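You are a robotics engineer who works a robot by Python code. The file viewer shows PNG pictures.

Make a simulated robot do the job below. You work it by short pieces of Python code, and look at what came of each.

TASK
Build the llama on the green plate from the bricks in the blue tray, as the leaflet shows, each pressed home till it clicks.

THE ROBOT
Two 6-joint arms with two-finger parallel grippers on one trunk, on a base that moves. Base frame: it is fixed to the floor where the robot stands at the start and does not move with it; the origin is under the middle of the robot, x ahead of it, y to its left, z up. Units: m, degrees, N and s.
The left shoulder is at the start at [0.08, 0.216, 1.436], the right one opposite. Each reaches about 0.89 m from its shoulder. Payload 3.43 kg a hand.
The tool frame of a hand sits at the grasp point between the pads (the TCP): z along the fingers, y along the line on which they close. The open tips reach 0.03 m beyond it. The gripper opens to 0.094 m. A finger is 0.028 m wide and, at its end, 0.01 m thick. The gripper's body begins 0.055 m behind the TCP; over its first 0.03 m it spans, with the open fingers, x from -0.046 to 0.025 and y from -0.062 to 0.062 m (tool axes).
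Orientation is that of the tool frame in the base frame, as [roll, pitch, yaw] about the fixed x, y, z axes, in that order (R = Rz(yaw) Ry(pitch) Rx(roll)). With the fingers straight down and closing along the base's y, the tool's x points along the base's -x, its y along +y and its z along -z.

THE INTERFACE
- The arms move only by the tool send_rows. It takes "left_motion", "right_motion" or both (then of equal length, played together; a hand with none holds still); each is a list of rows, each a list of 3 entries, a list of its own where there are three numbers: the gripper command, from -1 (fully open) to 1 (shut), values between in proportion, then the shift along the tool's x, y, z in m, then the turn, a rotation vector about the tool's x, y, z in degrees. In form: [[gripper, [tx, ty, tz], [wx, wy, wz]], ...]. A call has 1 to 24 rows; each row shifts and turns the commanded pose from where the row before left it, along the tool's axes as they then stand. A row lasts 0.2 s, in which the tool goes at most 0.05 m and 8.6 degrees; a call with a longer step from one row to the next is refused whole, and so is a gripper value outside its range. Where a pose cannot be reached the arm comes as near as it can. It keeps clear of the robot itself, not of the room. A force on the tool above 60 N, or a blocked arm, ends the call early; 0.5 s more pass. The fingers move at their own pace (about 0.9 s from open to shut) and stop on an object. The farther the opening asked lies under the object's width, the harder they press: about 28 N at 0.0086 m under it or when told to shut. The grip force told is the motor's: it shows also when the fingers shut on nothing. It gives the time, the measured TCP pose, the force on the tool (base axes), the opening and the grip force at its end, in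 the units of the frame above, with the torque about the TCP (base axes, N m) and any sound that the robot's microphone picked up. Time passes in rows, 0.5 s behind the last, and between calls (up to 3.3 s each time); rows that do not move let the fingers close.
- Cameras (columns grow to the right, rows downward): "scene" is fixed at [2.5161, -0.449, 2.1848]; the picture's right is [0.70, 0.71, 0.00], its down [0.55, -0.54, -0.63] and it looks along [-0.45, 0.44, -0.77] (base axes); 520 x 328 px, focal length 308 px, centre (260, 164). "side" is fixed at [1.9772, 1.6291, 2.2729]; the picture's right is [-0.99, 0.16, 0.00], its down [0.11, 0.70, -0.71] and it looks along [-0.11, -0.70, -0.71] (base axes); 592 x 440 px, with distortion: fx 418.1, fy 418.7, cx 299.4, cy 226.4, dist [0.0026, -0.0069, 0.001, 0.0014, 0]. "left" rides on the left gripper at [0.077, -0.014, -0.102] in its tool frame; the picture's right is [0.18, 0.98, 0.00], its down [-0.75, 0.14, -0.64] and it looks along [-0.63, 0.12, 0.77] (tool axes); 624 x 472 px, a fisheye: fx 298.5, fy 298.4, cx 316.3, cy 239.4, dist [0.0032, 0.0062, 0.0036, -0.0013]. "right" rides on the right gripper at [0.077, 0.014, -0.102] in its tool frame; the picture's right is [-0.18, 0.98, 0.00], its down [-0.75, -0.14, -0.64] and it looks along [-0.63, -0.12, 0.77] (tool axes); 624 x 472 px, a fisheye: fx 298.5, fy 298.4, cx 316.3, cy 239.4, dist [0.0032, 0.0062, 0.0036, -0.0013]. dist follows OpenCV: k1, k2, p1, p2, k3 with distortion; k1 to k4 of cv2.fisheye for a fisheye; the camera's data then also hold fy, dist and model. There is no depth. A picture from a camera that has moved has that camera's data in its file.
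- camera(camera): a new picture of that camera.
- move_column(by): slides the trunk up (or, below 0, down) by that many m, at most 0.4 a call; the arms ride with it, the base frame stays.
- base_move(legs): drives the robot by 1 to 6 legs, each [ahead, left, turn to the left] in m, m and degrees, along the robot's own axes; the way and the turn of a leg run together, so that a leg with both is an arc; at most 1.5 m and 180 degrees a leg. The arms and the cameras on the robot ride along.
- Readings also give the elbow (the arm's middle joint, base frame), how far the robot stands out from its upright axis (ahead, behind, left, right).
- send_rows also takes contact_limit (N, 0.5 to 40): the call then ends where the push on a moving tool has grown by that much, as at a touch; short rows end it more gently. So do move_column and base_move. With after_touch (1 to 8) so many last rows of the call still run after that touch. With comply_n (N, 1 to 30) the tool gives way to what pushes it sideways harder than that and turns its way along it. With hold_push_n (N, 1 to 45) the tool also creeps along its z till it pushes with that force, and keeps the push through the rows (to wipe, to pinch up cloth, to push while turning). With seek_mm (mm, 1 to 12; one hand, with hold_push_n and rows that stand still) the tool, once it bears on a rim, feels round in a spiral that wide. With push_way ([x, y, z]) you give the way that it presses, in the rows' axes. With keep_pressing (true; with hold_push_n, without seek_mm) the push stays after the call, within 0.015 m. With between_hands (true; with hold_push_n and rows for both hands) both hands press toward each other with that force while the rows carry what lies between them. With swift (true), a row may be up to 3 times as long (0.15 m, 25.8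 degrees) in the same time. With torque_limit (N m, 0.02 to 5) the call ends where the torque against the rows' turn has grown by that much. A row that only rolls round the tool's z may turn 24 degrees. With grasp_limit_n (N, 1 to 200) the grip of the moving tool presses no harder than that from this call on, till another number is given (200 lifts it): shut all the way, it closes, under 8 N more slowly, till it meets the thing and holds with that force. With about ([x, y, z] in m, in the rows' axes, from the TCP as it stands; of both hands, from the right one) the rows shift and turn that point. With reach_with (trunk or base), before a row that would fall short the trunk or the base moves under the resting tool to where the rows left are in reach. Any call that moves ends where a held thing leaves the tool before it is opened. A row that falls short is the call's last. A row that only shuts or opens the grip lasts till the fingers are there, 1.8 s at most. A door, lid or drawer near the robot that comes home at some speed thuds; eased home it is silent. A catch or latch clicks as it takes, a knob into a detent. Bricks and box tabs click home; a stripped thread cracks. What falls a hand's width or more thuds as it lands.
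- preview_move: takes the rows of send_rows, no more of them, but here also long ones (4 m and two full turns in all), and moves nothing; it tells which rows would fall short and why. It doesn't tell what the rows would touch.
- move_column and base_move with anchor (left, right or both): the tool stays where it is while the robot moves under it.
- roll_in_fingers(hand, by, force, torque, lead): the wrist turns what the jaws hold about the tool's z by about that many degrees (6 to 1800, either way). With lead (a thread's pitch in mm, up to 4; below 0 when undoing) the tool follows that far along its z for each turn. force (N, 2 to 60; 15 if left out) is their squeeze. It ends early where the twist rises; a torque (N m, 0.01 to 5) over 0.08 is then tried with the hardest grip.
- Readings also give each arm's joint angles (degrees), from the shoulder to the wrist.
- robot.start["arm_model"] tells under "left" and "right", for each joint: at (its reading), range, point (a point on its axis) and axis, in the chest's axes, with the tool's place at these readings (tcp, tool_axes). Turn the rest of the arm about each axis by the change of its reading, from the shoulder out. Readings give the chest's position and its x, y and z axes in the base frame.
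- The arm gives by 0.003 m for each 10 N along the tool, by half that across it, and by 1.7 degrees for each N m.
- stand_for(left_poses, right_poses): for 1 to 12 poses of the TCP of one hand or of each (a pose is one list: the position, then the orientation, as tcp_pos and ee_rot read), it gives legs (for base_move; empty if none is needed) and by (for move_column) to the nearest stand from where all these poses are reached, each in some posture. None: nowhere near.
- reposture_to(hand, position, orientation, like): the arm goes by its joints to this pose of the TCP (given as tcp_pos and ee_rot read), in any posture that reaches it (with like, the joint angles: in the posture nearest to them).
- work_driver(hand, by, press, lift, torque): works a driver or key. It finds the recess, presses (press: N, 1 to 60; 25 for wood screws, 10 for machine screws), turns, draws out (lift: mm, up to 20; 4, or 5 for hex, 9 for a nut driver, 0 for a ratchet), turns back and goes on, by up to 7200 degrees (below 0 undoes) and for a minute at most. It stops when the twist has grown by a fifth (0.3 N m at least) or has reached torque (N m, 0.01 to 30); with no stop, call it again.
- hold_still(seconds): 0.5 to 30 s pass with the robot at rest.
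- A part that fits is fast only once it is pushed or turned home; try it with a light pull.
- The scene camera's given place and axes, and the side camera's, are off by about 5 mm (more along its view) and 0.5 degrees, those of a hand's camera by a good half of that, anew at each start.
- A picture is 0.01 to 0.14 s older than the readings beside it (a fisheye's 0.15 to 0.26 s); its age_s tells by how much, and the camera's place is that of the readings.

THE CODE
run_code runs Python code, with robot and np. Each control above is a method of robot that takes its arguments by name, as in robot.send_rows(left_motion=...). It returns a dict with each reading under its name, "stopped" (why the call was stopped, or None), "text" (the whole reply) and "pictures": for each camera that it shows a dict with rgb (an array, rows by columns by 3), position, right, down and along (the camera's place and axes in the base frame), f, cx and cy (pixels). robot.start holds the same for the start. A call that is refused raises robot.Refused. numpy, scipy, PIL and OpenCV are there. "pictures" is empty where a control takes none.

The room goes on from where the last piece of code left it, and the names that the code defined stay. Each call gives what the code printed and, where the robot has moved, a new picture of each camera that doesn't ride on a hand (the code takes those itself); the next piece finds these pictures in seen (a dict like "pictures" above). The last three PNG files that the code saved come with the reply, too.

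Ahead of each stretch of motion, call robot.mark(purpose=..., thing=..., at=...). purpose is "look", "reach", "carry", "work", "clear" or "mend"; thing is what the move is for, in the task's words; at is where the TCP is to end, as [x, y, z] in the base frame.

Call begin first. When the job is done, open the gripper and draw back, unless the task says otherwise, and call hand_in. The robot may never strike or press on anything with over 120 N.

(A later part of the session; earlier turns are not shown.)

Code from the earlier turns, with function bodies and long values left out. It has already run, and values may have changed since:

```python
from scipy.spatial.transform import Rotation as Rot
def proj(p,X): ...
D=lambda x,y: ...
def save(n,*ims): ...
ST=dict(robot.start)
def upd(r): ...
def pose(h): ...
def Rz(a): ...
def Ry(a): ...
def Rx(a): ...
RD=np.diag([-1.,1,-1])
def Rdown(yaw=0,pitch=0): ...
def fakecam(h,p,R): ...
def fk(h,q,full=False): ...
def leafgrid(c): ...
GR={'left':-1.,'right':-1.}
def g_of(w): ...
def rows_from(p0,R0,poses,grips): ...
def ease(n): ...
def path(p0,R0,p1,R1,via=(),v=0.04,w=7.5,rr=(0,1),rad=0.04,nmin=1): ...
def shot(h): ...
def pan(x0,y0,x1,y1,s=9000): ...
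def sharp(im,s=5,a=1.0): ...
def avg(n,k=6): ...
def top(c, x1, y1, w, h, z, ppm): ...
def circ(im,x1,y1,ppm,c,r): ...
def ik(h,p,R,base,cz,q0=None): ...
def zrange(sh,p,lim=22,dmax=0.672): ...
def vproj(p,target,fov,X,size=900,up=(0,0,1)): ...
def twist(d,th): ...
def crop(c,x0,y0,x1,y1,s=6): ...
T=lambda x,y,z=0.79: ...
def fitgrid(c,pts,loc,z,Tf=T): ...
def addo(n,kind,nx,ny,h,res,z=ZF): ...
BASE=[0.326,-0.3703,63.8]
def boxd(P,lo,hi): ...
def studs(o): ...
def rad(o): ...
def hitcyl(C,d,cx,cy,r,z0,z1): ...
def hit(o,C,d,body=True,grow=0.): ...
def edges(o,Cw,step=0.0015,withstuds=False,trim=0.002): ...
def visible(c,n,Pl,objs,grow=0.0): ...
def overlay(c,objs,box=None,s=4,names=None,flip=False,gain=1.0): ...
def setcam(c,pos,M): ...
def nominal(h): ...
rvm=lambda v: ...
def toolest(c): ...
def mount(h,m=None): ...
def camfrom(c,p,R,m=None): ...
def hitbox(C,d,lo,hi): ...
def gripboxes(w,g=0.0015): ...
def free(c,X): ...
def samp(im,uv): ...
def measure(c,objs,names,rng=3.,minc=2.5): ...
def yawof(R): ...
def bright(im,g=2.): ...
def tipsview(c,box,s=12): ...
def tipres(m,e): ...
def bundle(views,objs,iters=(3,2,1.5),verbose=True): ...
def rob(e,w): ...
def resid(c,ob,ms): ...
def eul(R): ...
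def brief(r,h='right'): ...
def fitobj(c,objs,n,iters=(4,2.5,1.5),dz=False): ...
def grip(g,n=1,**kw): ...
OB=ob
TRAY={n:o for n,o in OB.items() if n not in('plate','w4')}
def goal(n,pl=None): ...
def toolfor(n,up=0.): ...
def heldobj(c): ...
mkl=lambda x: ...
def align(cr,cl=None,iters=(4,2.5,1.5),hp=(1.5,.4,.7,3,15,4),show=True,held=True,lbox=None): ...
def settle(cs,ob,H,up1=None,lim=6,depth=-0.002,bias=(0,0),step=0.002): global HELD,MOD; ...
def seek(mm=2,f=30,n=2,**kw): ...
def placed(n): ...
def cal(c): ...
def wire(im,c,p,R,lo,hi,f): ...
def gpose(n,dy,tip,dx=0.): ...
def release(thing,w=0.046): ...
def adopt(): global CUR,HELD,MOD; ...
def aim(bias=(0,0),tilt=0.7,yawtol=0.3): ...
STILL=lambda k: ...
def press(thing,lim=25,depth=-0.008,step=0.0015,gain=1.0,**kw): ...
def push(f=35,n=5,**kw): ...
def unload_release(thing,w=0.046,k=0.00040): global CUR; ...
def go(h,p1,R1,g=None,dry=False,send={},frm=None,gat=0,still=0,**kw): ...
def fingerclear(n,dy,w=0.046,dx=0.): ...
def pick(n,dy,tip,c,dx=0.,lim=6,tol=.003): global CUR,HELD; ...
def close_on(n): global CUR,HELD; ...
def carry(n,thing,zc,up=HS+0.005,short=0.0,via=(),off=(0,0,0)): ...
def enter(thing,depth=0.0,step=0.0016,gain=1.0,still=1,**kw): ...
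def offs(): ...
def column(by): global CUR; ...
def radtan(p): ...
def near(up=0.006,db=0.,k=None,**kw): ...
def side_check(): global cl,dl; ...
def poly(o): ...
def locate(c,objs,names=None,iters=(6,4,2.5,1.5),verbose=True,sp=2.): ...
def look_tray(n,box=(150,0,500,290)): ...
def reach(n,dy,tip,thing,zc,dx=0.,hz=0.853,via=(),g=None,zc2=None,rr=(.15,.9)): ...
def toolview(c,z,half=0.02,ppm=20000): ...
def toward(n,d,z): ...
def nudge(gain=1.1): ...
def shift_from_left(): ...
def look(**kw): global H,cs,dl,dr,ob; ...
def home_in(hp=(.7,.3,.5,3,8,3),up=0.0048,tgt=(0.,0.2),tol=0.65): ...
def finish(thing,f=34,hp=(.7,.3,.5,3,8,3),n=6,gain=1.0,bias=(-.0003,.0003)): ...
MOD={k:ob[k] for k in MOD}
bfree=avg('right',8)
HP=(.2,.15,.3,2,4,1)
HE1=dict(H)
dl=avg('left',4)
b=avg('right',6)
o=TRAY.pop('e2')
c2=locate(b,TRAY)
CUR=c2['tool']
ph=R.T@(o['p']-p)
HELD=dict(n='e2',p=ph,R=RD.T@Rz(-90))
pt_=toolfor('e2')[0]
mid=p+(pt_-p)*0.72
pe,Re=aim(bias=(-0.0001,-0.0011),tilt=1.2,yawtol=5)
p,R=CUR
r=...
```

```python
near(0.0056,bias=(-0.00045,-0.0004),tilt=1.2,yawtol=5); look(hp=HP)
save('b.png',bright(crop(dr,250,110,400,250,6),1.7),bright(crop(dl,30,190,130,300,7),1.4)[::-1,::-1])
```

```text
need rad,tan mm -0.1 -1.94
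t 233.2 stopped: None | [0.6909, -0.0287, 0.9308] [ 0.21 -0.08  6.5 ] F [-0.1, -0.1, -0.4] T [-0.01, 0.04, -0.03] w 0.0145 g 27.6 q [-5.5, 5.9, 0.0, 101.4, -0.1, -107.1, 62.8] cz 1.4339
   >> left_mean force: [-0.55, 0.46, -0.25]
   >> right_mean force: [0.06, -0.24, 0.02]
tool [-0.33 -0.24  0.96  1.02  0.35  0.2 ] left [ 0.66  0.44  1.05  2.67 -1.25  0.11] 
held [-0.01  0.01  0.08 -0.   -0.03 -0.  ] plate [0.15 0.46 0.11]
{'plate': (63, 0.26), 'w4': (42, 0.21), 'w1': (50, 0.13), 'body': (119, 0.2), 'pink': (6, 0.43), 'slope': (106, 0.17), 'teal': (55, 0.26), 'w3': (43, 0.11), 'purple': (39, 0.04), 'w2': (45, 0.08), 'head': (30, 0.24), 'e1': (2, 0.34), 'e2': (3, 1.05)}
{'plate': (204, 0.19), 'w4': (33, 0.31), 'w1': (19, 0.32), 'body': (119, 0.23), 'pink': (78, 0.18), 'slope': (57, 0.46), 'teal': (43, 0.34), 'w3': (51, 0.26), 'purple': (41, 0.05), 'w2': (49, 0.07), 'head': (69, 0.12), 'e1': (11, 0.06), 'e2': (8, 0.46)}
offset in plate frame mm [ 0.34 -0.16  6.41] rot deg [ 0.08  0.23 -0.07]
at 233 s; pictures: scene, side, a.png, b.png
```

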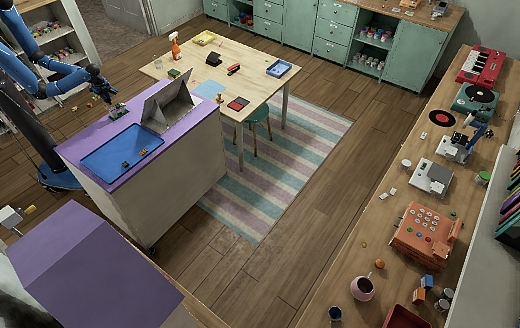

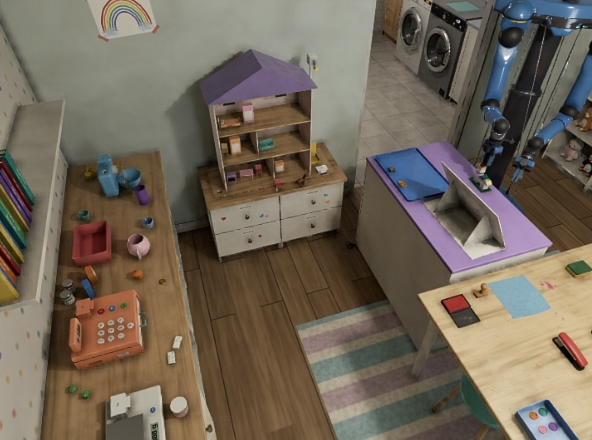

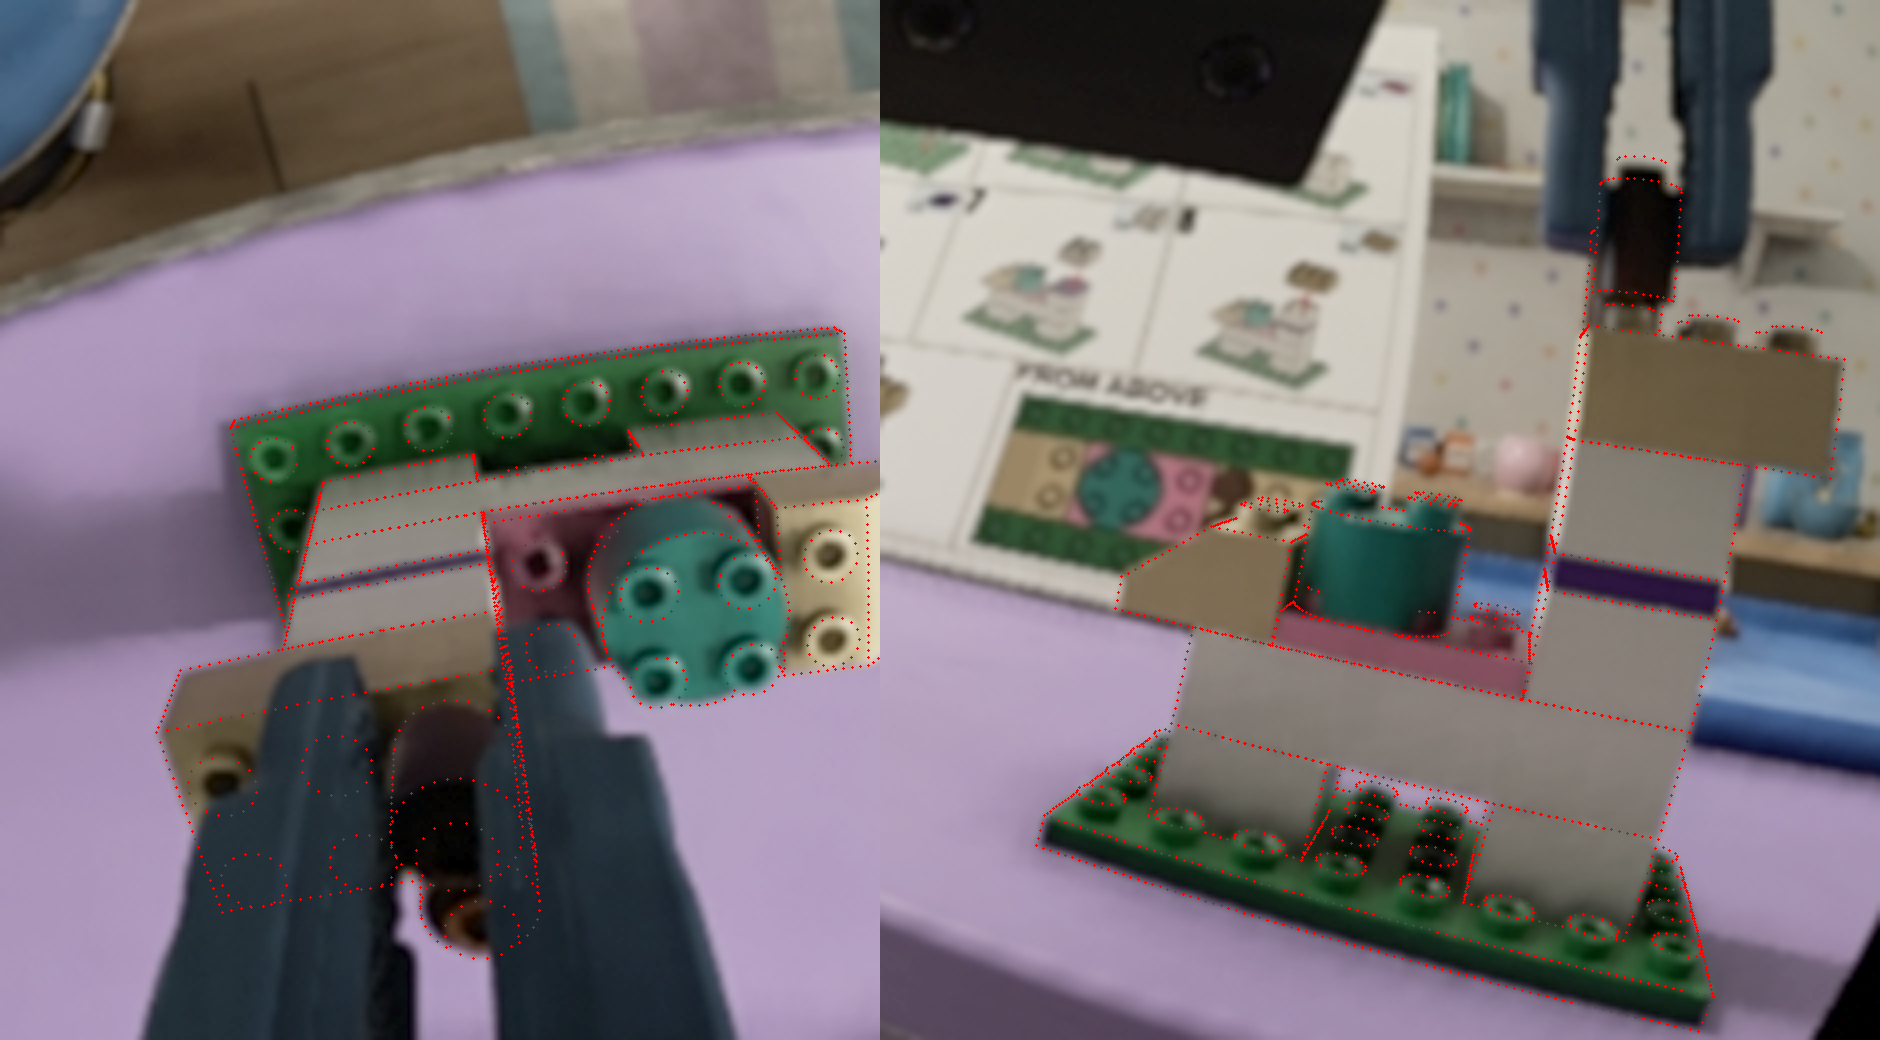

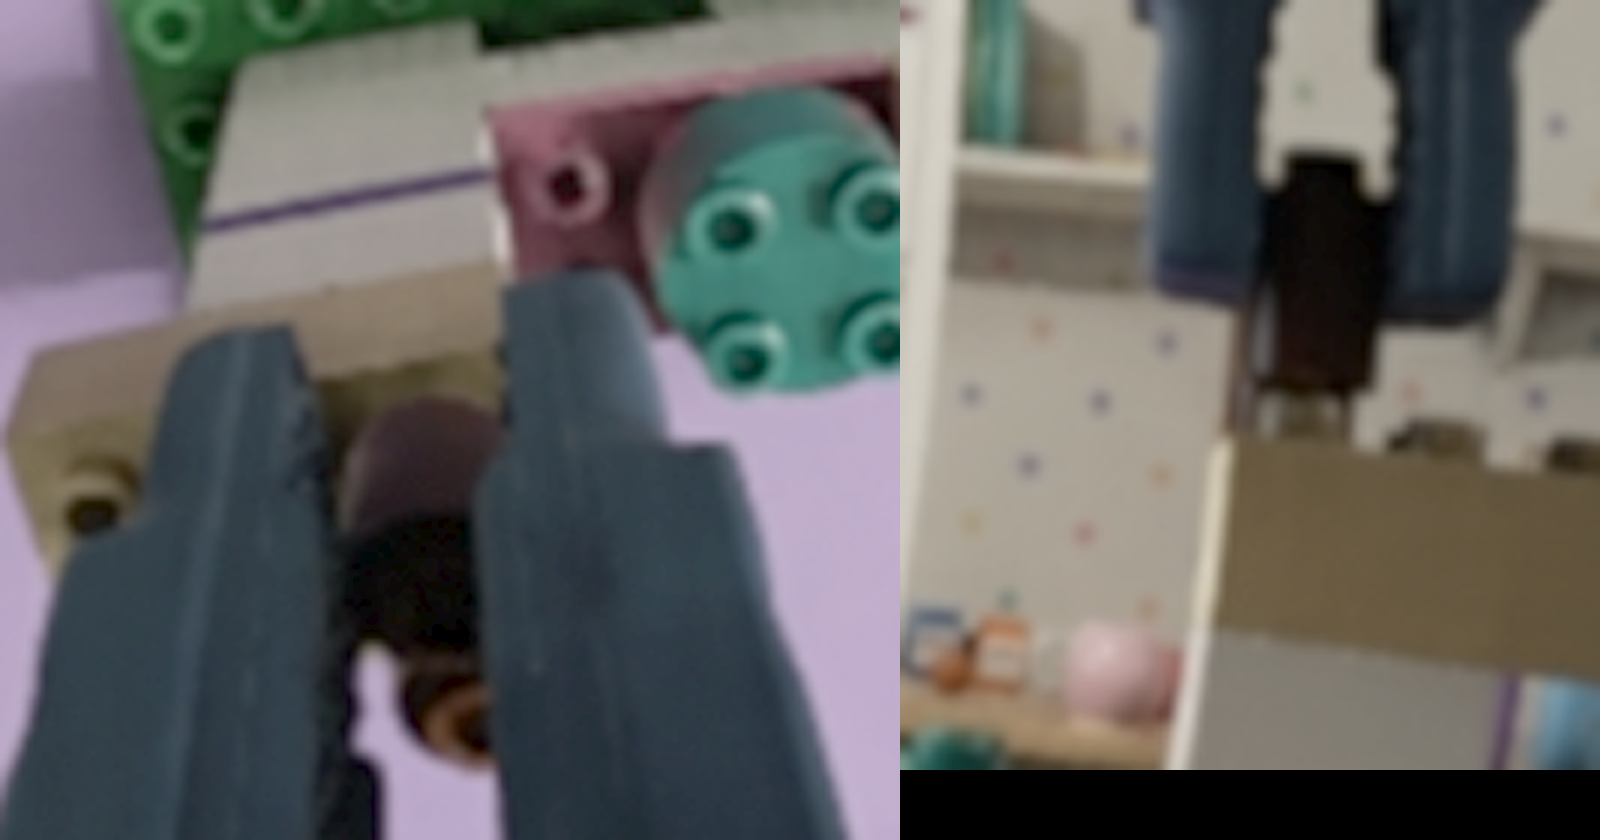

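```python
r=enter('brown round 1x1 brick (second ear)',depth=0.0016,tilt=1.3,yawtol=5,gain=1.0,bias=(0.00025,-0.0004)); look(hp=HP)
if np.hypot(*(offs()[:2]-[-.3,-.3]))<0.5 or offs()[2]<3.2:
    adopt(); r=push(22,5); look(hp=(.4,.2,.8,2,6,1))
save('b.png',bright(crop(dr,250,110,400,250,6),1.7),bright(crop(dl,30,190,130,300,7),1.4)[::-1,::-1])
```

```text
t 234.9 stopped: None | [0.6907, -0.0298, 0.928] [ 0.21 -0.08  6.5 ] F [-0.7, 1.2, 2.3] T [0.03, 0.03, -0.02] w 0.0145 g 27.4 q [-5.5, 5.8, 0.0, 100.8, 0.0, -106.4, 62.8] cz 1.4349
tool [-0.42  0.22  0.61  0.55  0.13  0.2 ] left [ 0.86 -0.34  0.9   2.38 -1.37 -0.2 ] 
held [-0.    0.03  0.05  0.01 -0.02 -0.  ] plate [ 0.06 -0.93 -2.44]
{'plate': (66, 0.18), 'w4': (42, 0.13), 'w1': (51, 0.21), 'body': (128, 0.19), 'pink': (58, 0.18), 'slope': (106, 0.13), 'teal': (54, 0.33), 'w3': (47, 0.15), 'purple': (39, 0.08), 'w2': (41, 0.11), 'head': (27, 0.17), 'e1': (2, 0.35), 'e2': (2, 1.28)}
{'plate': (204, 0.2), 'w4': (34, 0.41), 'w1': (21, 0.58), 'body': (116, 0.2), 'pink': (79, 0.17), 'slope': (57, 0.45), 'teal': (43, 0.35), 'w3': (45, 0.17), 'purple': (41, 0.11), 'w2': (49, 0.1), 'head': (71, 0.14), 'e1': (5, 0.05), 'e2': (8, 0.63)}
offset in plate frame mm [-0.17 -0.59  2.47] rot deg [0.09 0.2  0.04]
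t 236.2 stopped: None | [0.6911, -0.0298, 0.9248] [ 0.37 -0.56  6.6 ] F [-0.7, -1.7, 20.4] T [-0.16, -0.12, -0.01] w 0.0146 g 28.1 q [-5.7, 5.8, 0.0, 100.0, -0.3, -105.4, 62.9] cz 1.4346
   >> left_mean force: [-0.11, 0.02, -0.13]
   >> right_mean force: [-0.45, -2.23, 16.57]
   >> heard: click
tool [-0.36  0.3   1.58  1.    0.91  0.02] left [ 0.73 -0.63  0.01  2.28 -0.29 -0.15] 
held [ 0.02  0.04 -0.11  0.01 -0.02  0.  ] plate [0.02 0.21 3.31]
{'plate': (64, 0.22), 'w4': (41, 0.17), 'w1': (48, 0.18), 'body': (129, 0.23), 'pink': (56, 0.19), 'slope': (105, 0.13), 'teal': (50, 0.29), 'w3': (51, 0.16), 'purple': (39, 0.07), 'w2': (41, 0.1), 'head': (26, 0.24), 'e1': (2, 0.84), 'e2': (6, 0.35)}
{'plate': (205, 0.24), 'w4': (38, 0.22), 'w1': (19, 0.37), 'body': (117, 0.2), 'pink': (78, 0.16), 'slope': (56, 0.36), 'teal': (42, 0.44), 'w3': (47, 0.15), 'purple': (41, 0.08), 'w2': (49, 0.08), 'head': (71, 0.17), 'e2': (16, 0.37)}
offset in plate frame mm [-0.5  -0.53  0.13] rot deg [ 0.5   0.35 -0.1 ]
at 236 s; pictures: scene, side, a.png, b.png
```

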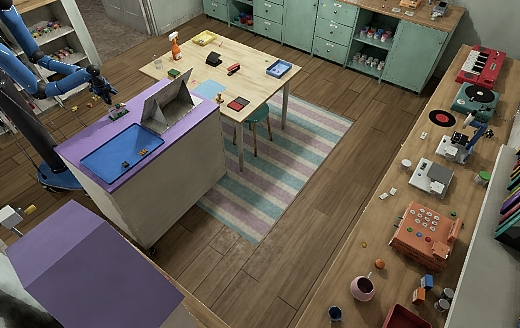

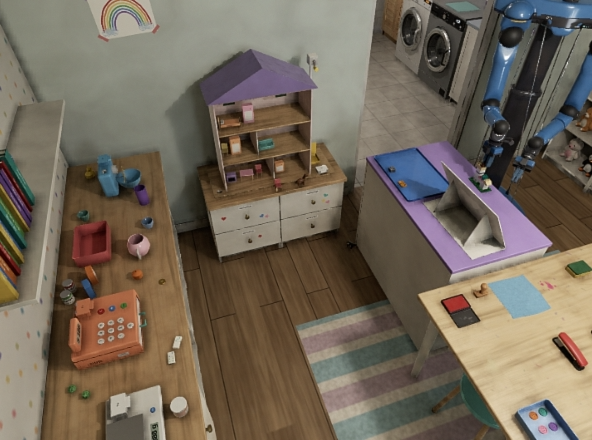

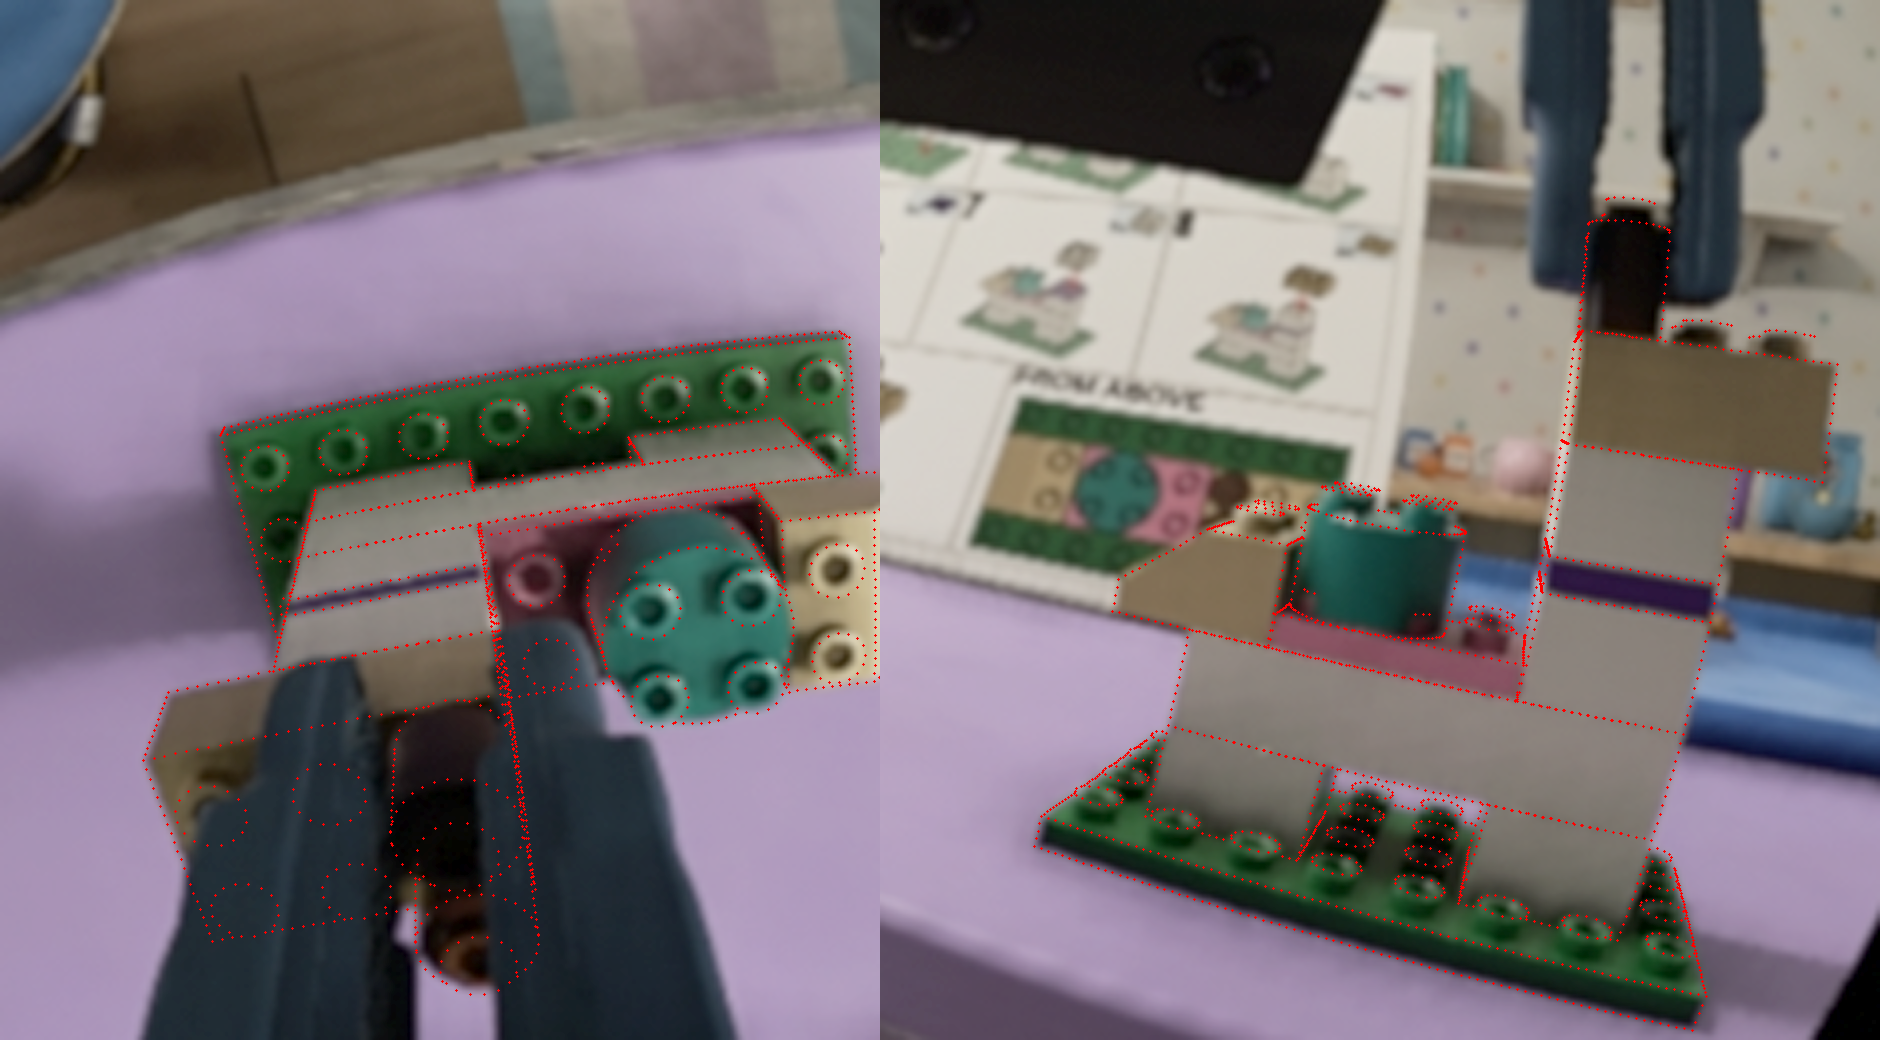

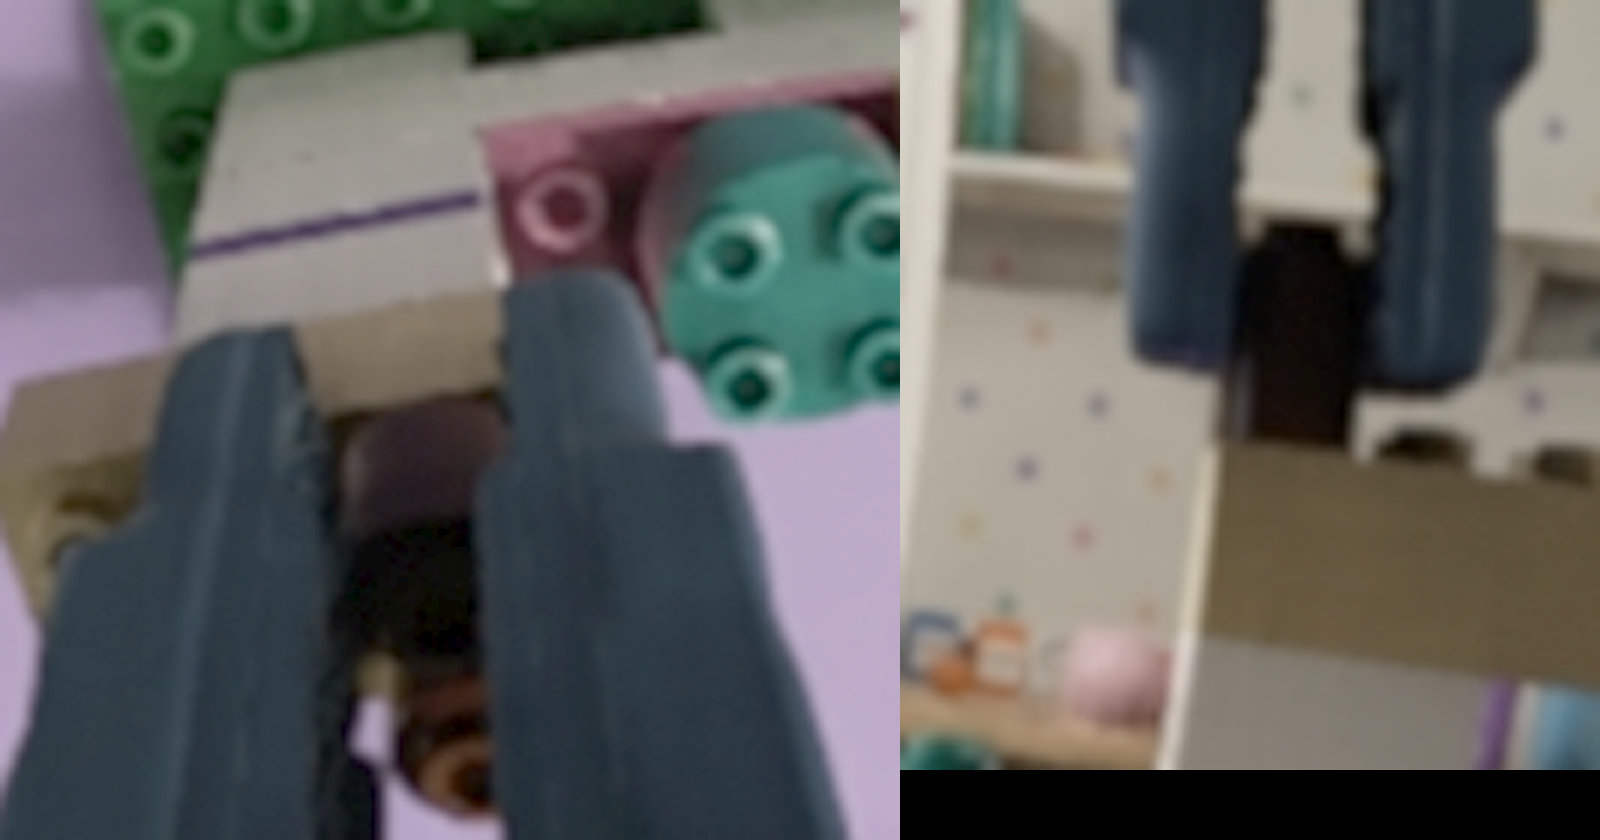

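```python
adopt(); placed('e2')
unload_release('brown round 1x1 brick (second ear)',0.04)
p,R=CUR; tgt=np.array([0.72,-0.15,1.01]); 
r_,t_=radtan(tgt); Rt=Rot.from_rotvec(-t_*np.radians(20)).as_matrix()@R
print(ik('right',tgt,Rt,BASE,ST['chest position'][2],ST['right_joint angles']), Rt[:,2])
go('right',tgt,Rt,frm=CUR,via=[np.r_[p[:2],0.972]],rr=(.15,1),rad=.02,g=-1,gat=1,dry=True)
pl_,Rl=pose('left'); print(pl_,Rl,[pl_+Rl@[0,s*0.057,0.03] for s in(-1,1)])
```

```text
t 236.9 stopped: None | [0.6916, -0.0296, 0.9249] [ 0.34 -0.36  6.5 ] F [-0.4, 0.3, 2.4] T [0.0, -0.07, 0.03] w 0.0145 g 28.0 q [-5.6, 5.7, 0.0, 100.5, -0.1, -105.7, 62.8] cz 1.434
t 237.9 stopped: None | [0.6912, -0.0302, 0.9244] [ 0.34 -0.36  6.4 ] F [-0.6, 0.6, 0.5] T [0.0, 0.02, 0.02] w 0.0403 g 0.0 q [-5.6, 5.6, 0.0, 100.4, -0.1, -105.6, 62.9] cz 1.4343
   >> left_mean force: [0.03, -0.07, 0.04]
   >> right_mean force: [-0.28, -0.02, 1.18]
(array([  7.813 , -17.1477,   0.    , 136.736 ,  -0.1824, -99.1131,  49.5432]), np.float64(1.099348215503722e-11)) [ 0.1984  0.2883 -0.9367]
7 every row is in reach
[0.5549 0.0621 0.8661] [[-0.4924 -0.6594  0.5681]
 [-0.4295  0.7518  0.5003]
 [-0.757   0.0023 -0.6534]] [array([0.6095, 0.0343, 0.8464]), array([0.5344, 0.12  , 0.8466])]
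at 238 s; pictures: scene, side
```

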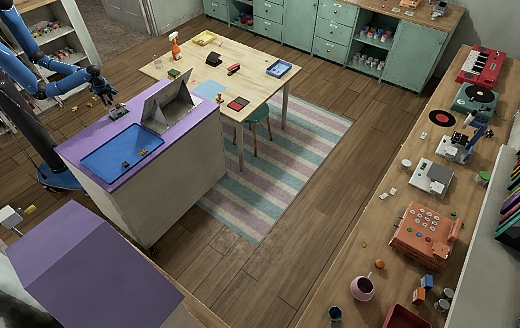

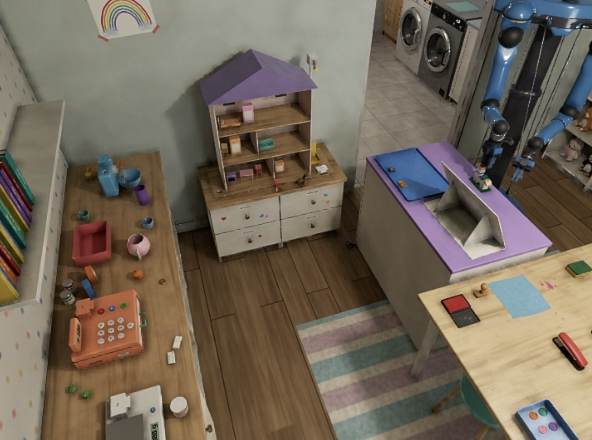

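```python
p,R=CUR
ps=path(p,R,tgt,Rt,via=[np.r_[p[:2],0.974]],rr=(.2,1),rad=.018,v=0.03)
rr_=rows_from(p,R,ps,[GR['right']]+[-1.0]*(len(ps)-1))
pl_,Rl=pose('left'); psl=path(pl_,Rl,pl_-0.04*Rl[:,2],Rl,nmin=len(ps))
rl_=rows_from(pl_,Rl,psl,[-1.0]*len(psl))
tx=robot.preview_move(right_motion=rr_,left_motion=rl_)['text']; print(len(rr_),len(rl_),tx)
if 'short' not in tx:
    robot.mark(purpose='clear',thing='finished llama',at=tgt.tolist())
    r=upd(robot.send_rows(right_motion=rr_,left_motion=rl_)); brief(r); brief(r,'left'); GR['right']=-1; GR['left']=-1
    dl=avg('left',6); dr=avg('right',6); cl=locate(dl,MOD); cr=locate(dr,MOD)
    def bx(c,m=25):
        uv=np.vstack([proj(c,edges(o,c['position'])[0]@o['R'].T+o['p']) for o in MOD.values()])
        return (max(0,int(uv[:,0].min())-m),max(0,int(uv[:,1].min())-m),min(624,int(uv[:,0].max())+m),min(472,int(uv[:,1].max())+m))
    B=bx(cl); save('a.png',bright(crop(dl,*B,4),1.3)[::-1,::-1],overlay(cl,MOD,B,4,flip=True,gain=1.3))
    save('b.png',bright(crop(dr,0,0,624,472,2),1.3))
    save('c.png',bright(crop(dl,0,0,624,472,3),1.2)[::-1,::-1])
```

```text
8 8 every row is in reach
t 239.9 stopped: None | [0.7208, -0.1495, 1.0113] [ 16.34 -11.62   4.7 ] F [-0.3, -1.0, 0.4] T [0.01, -0.02, -0.03] w 0.0939 g 0.0 q [8.3, -16.5, 0.0, 136.6, 0.0, -99.9, 49.1] cz 1.4343
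t 239.9 stopped: None | [0.5329, 0.042, 0.8918] [ 32.41 -37.01  41.1 ] F [0.0, -0.5, -0.1] T [0.02, 0.01, 0.01] w 0.0937 g 0.0 q [-34.1, -10.5, 0.0, 99.0, -13.6, -40.7, 17.9] cz 1.4343
locate [0.533  0.0411 0.8925] [ 32.59 -37.06  41.  ] corr [-0.32 -0.8   0.91  2.32 -0.22 -0.08] n 736 med 0.183
locate [ 0.7195 -0.1481  1.0111] [ 16.39 -11.56   4.77] corr [-1.28  1.51  0.04  0.13  0.84  1.34] n 645 med 0.186
at 240 s; pictures: scene, side, a.png, b.png, c.png
```

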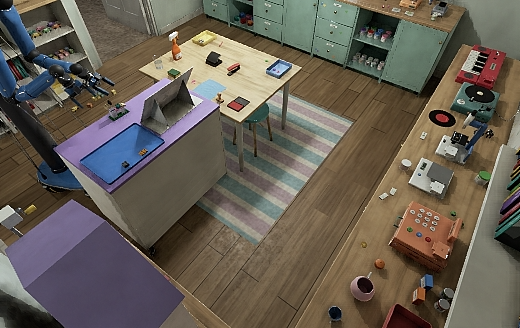

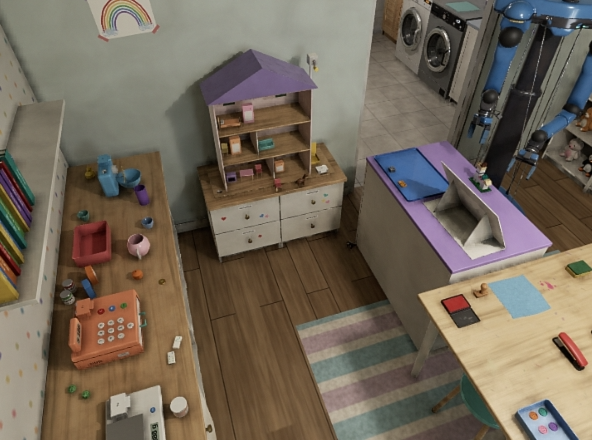

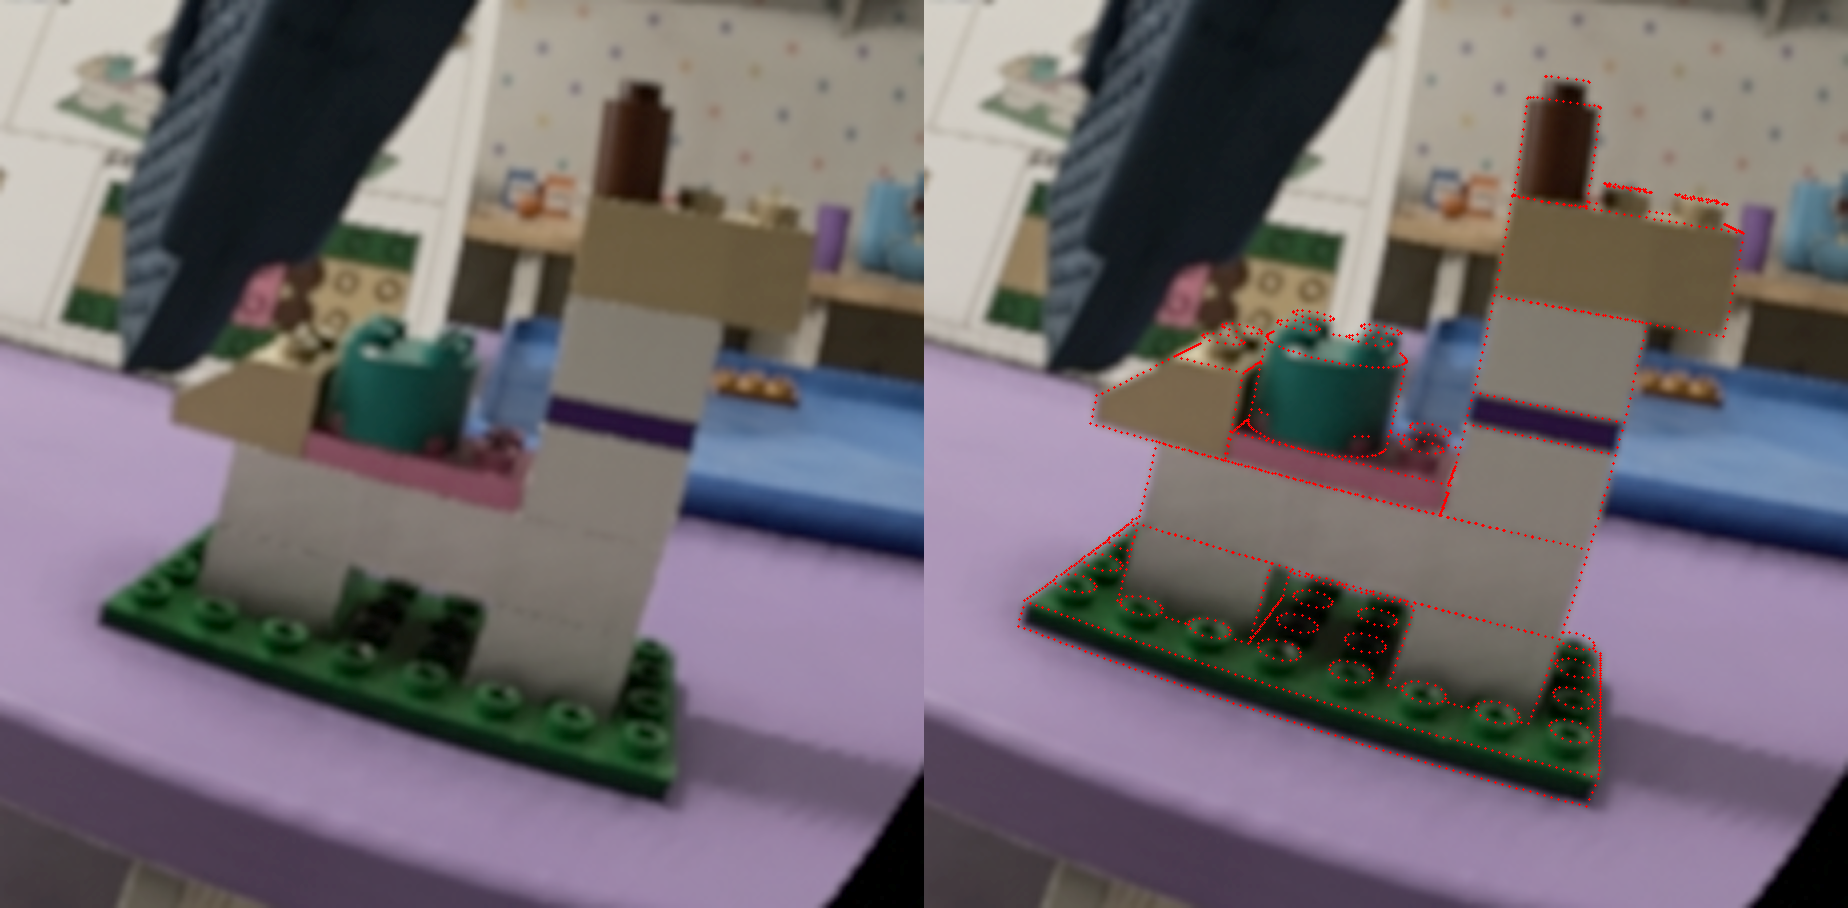

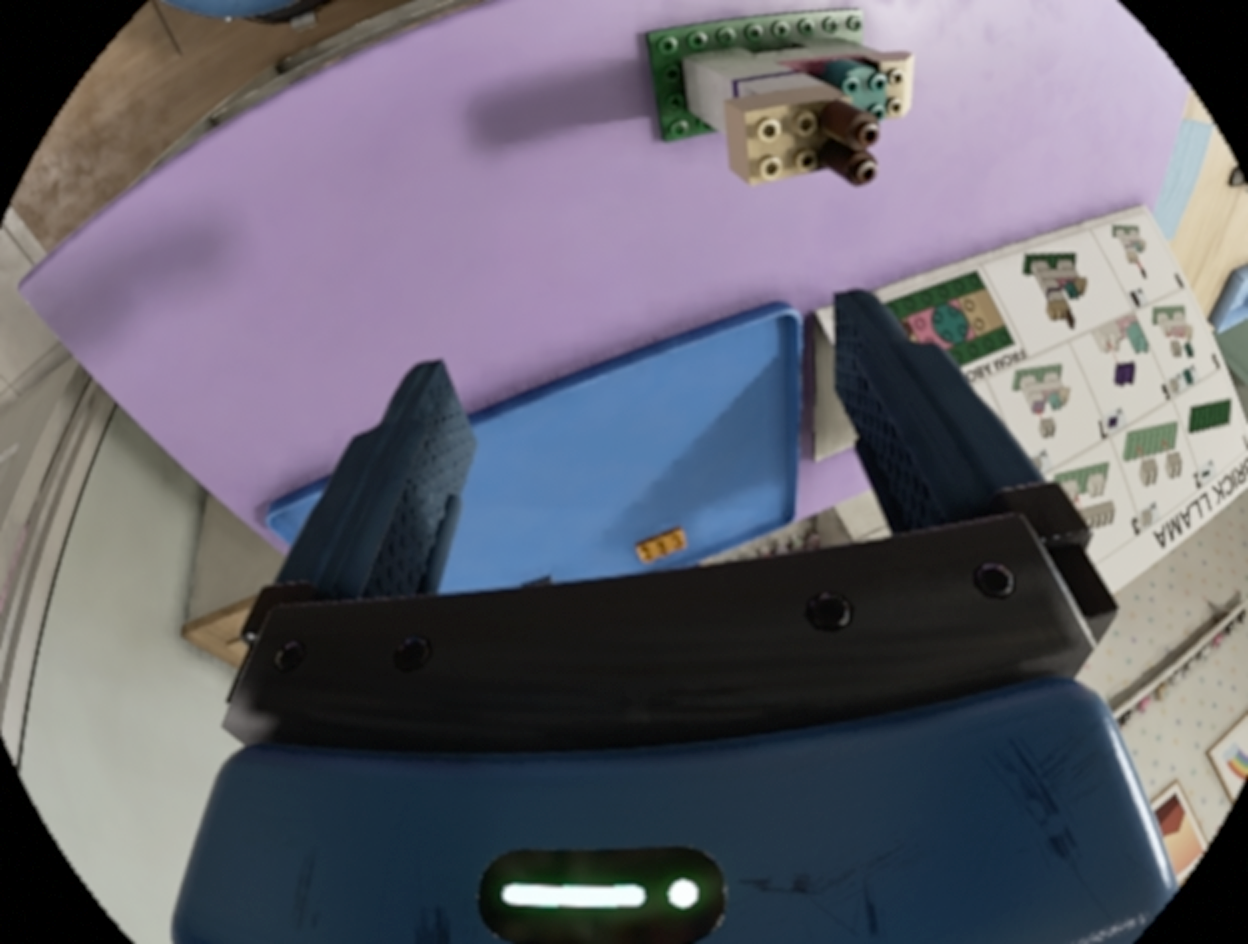

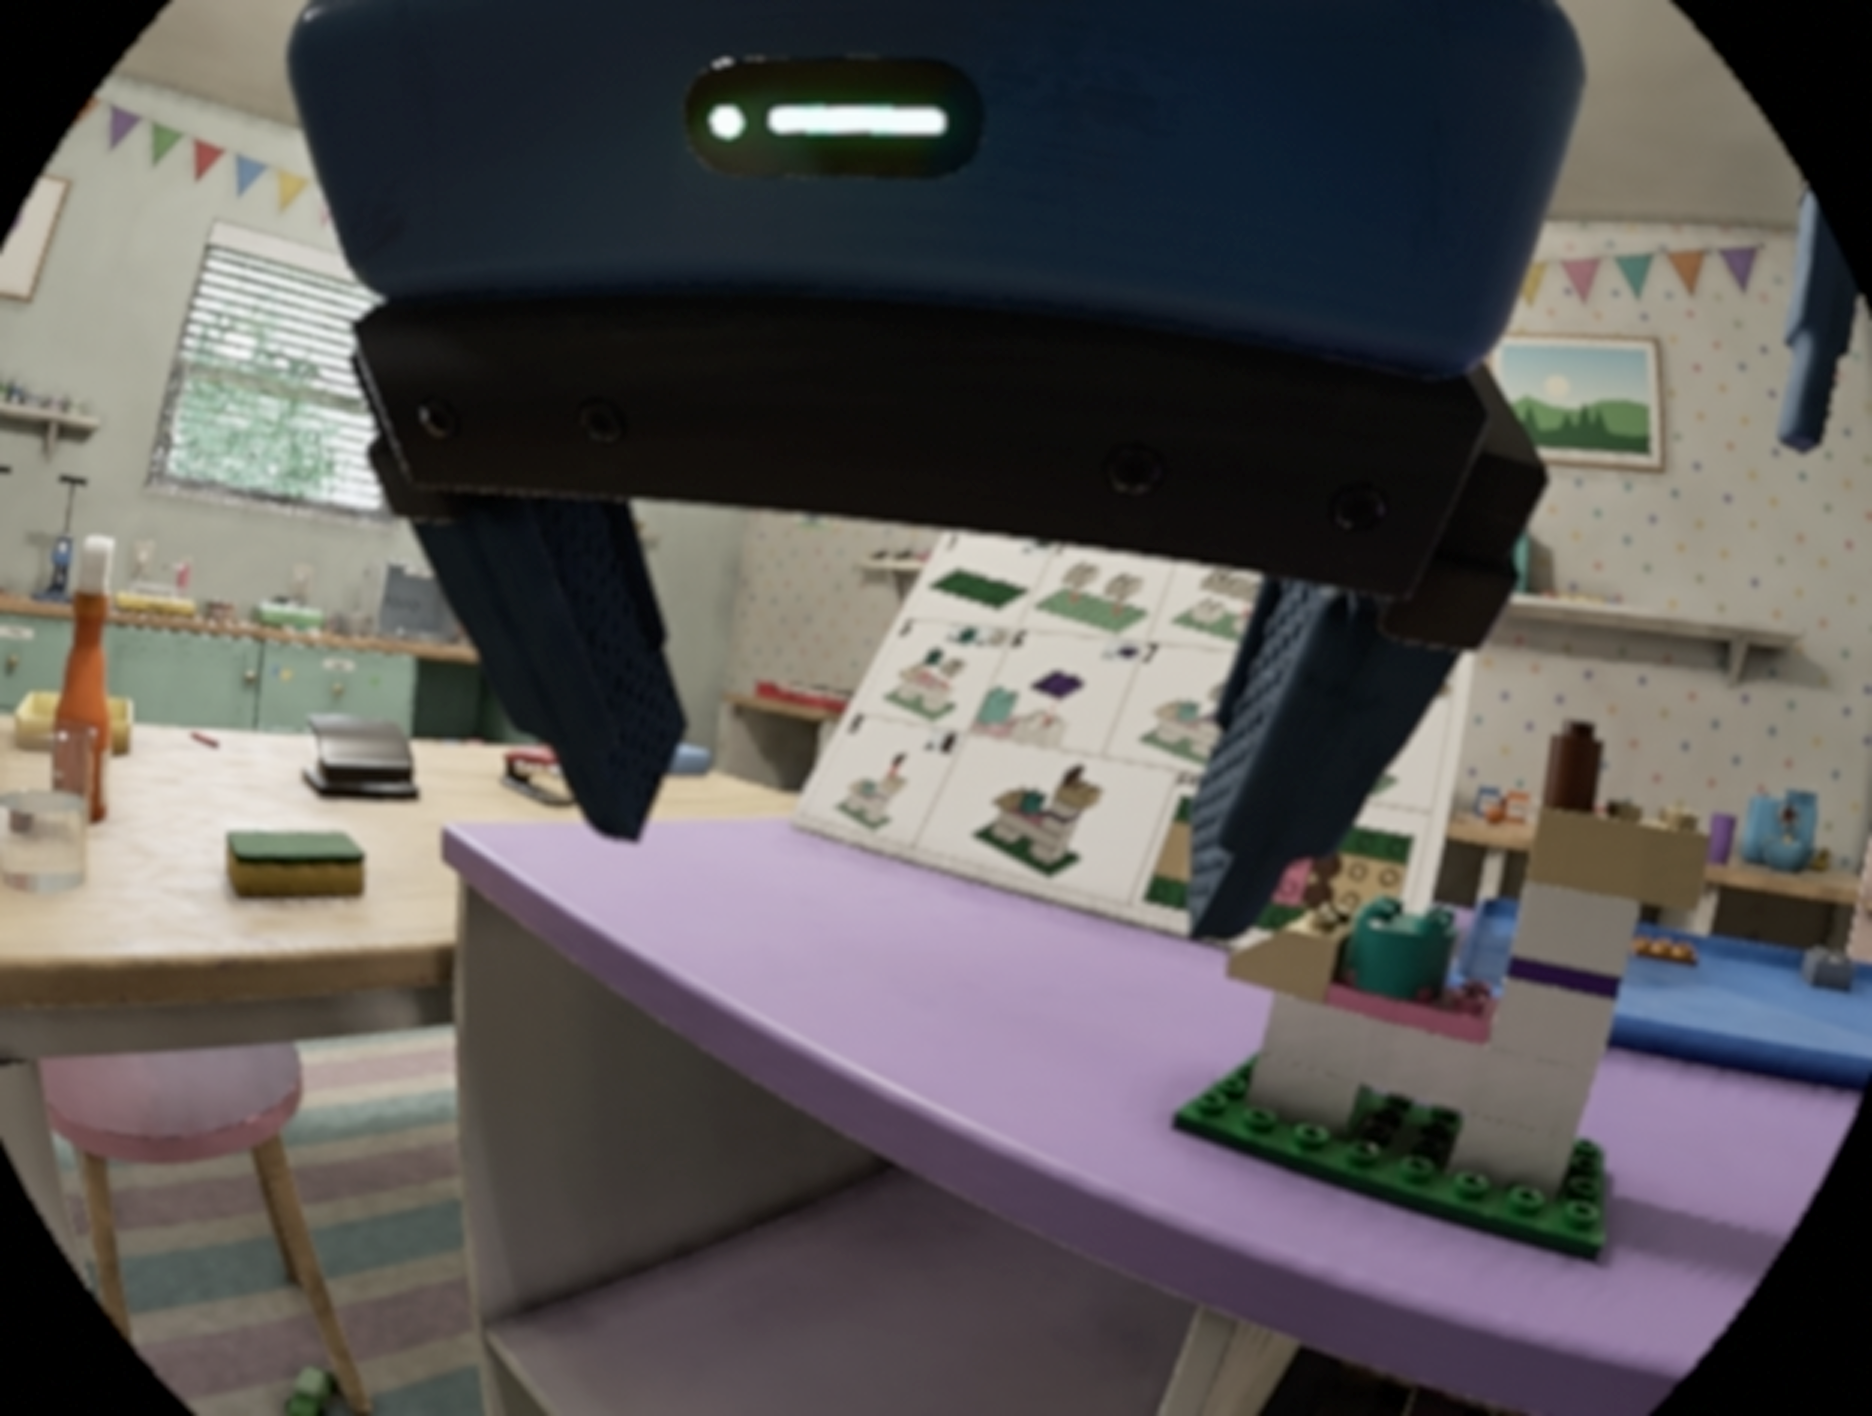

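Request:
hand_in()

```text
Handed in.
```

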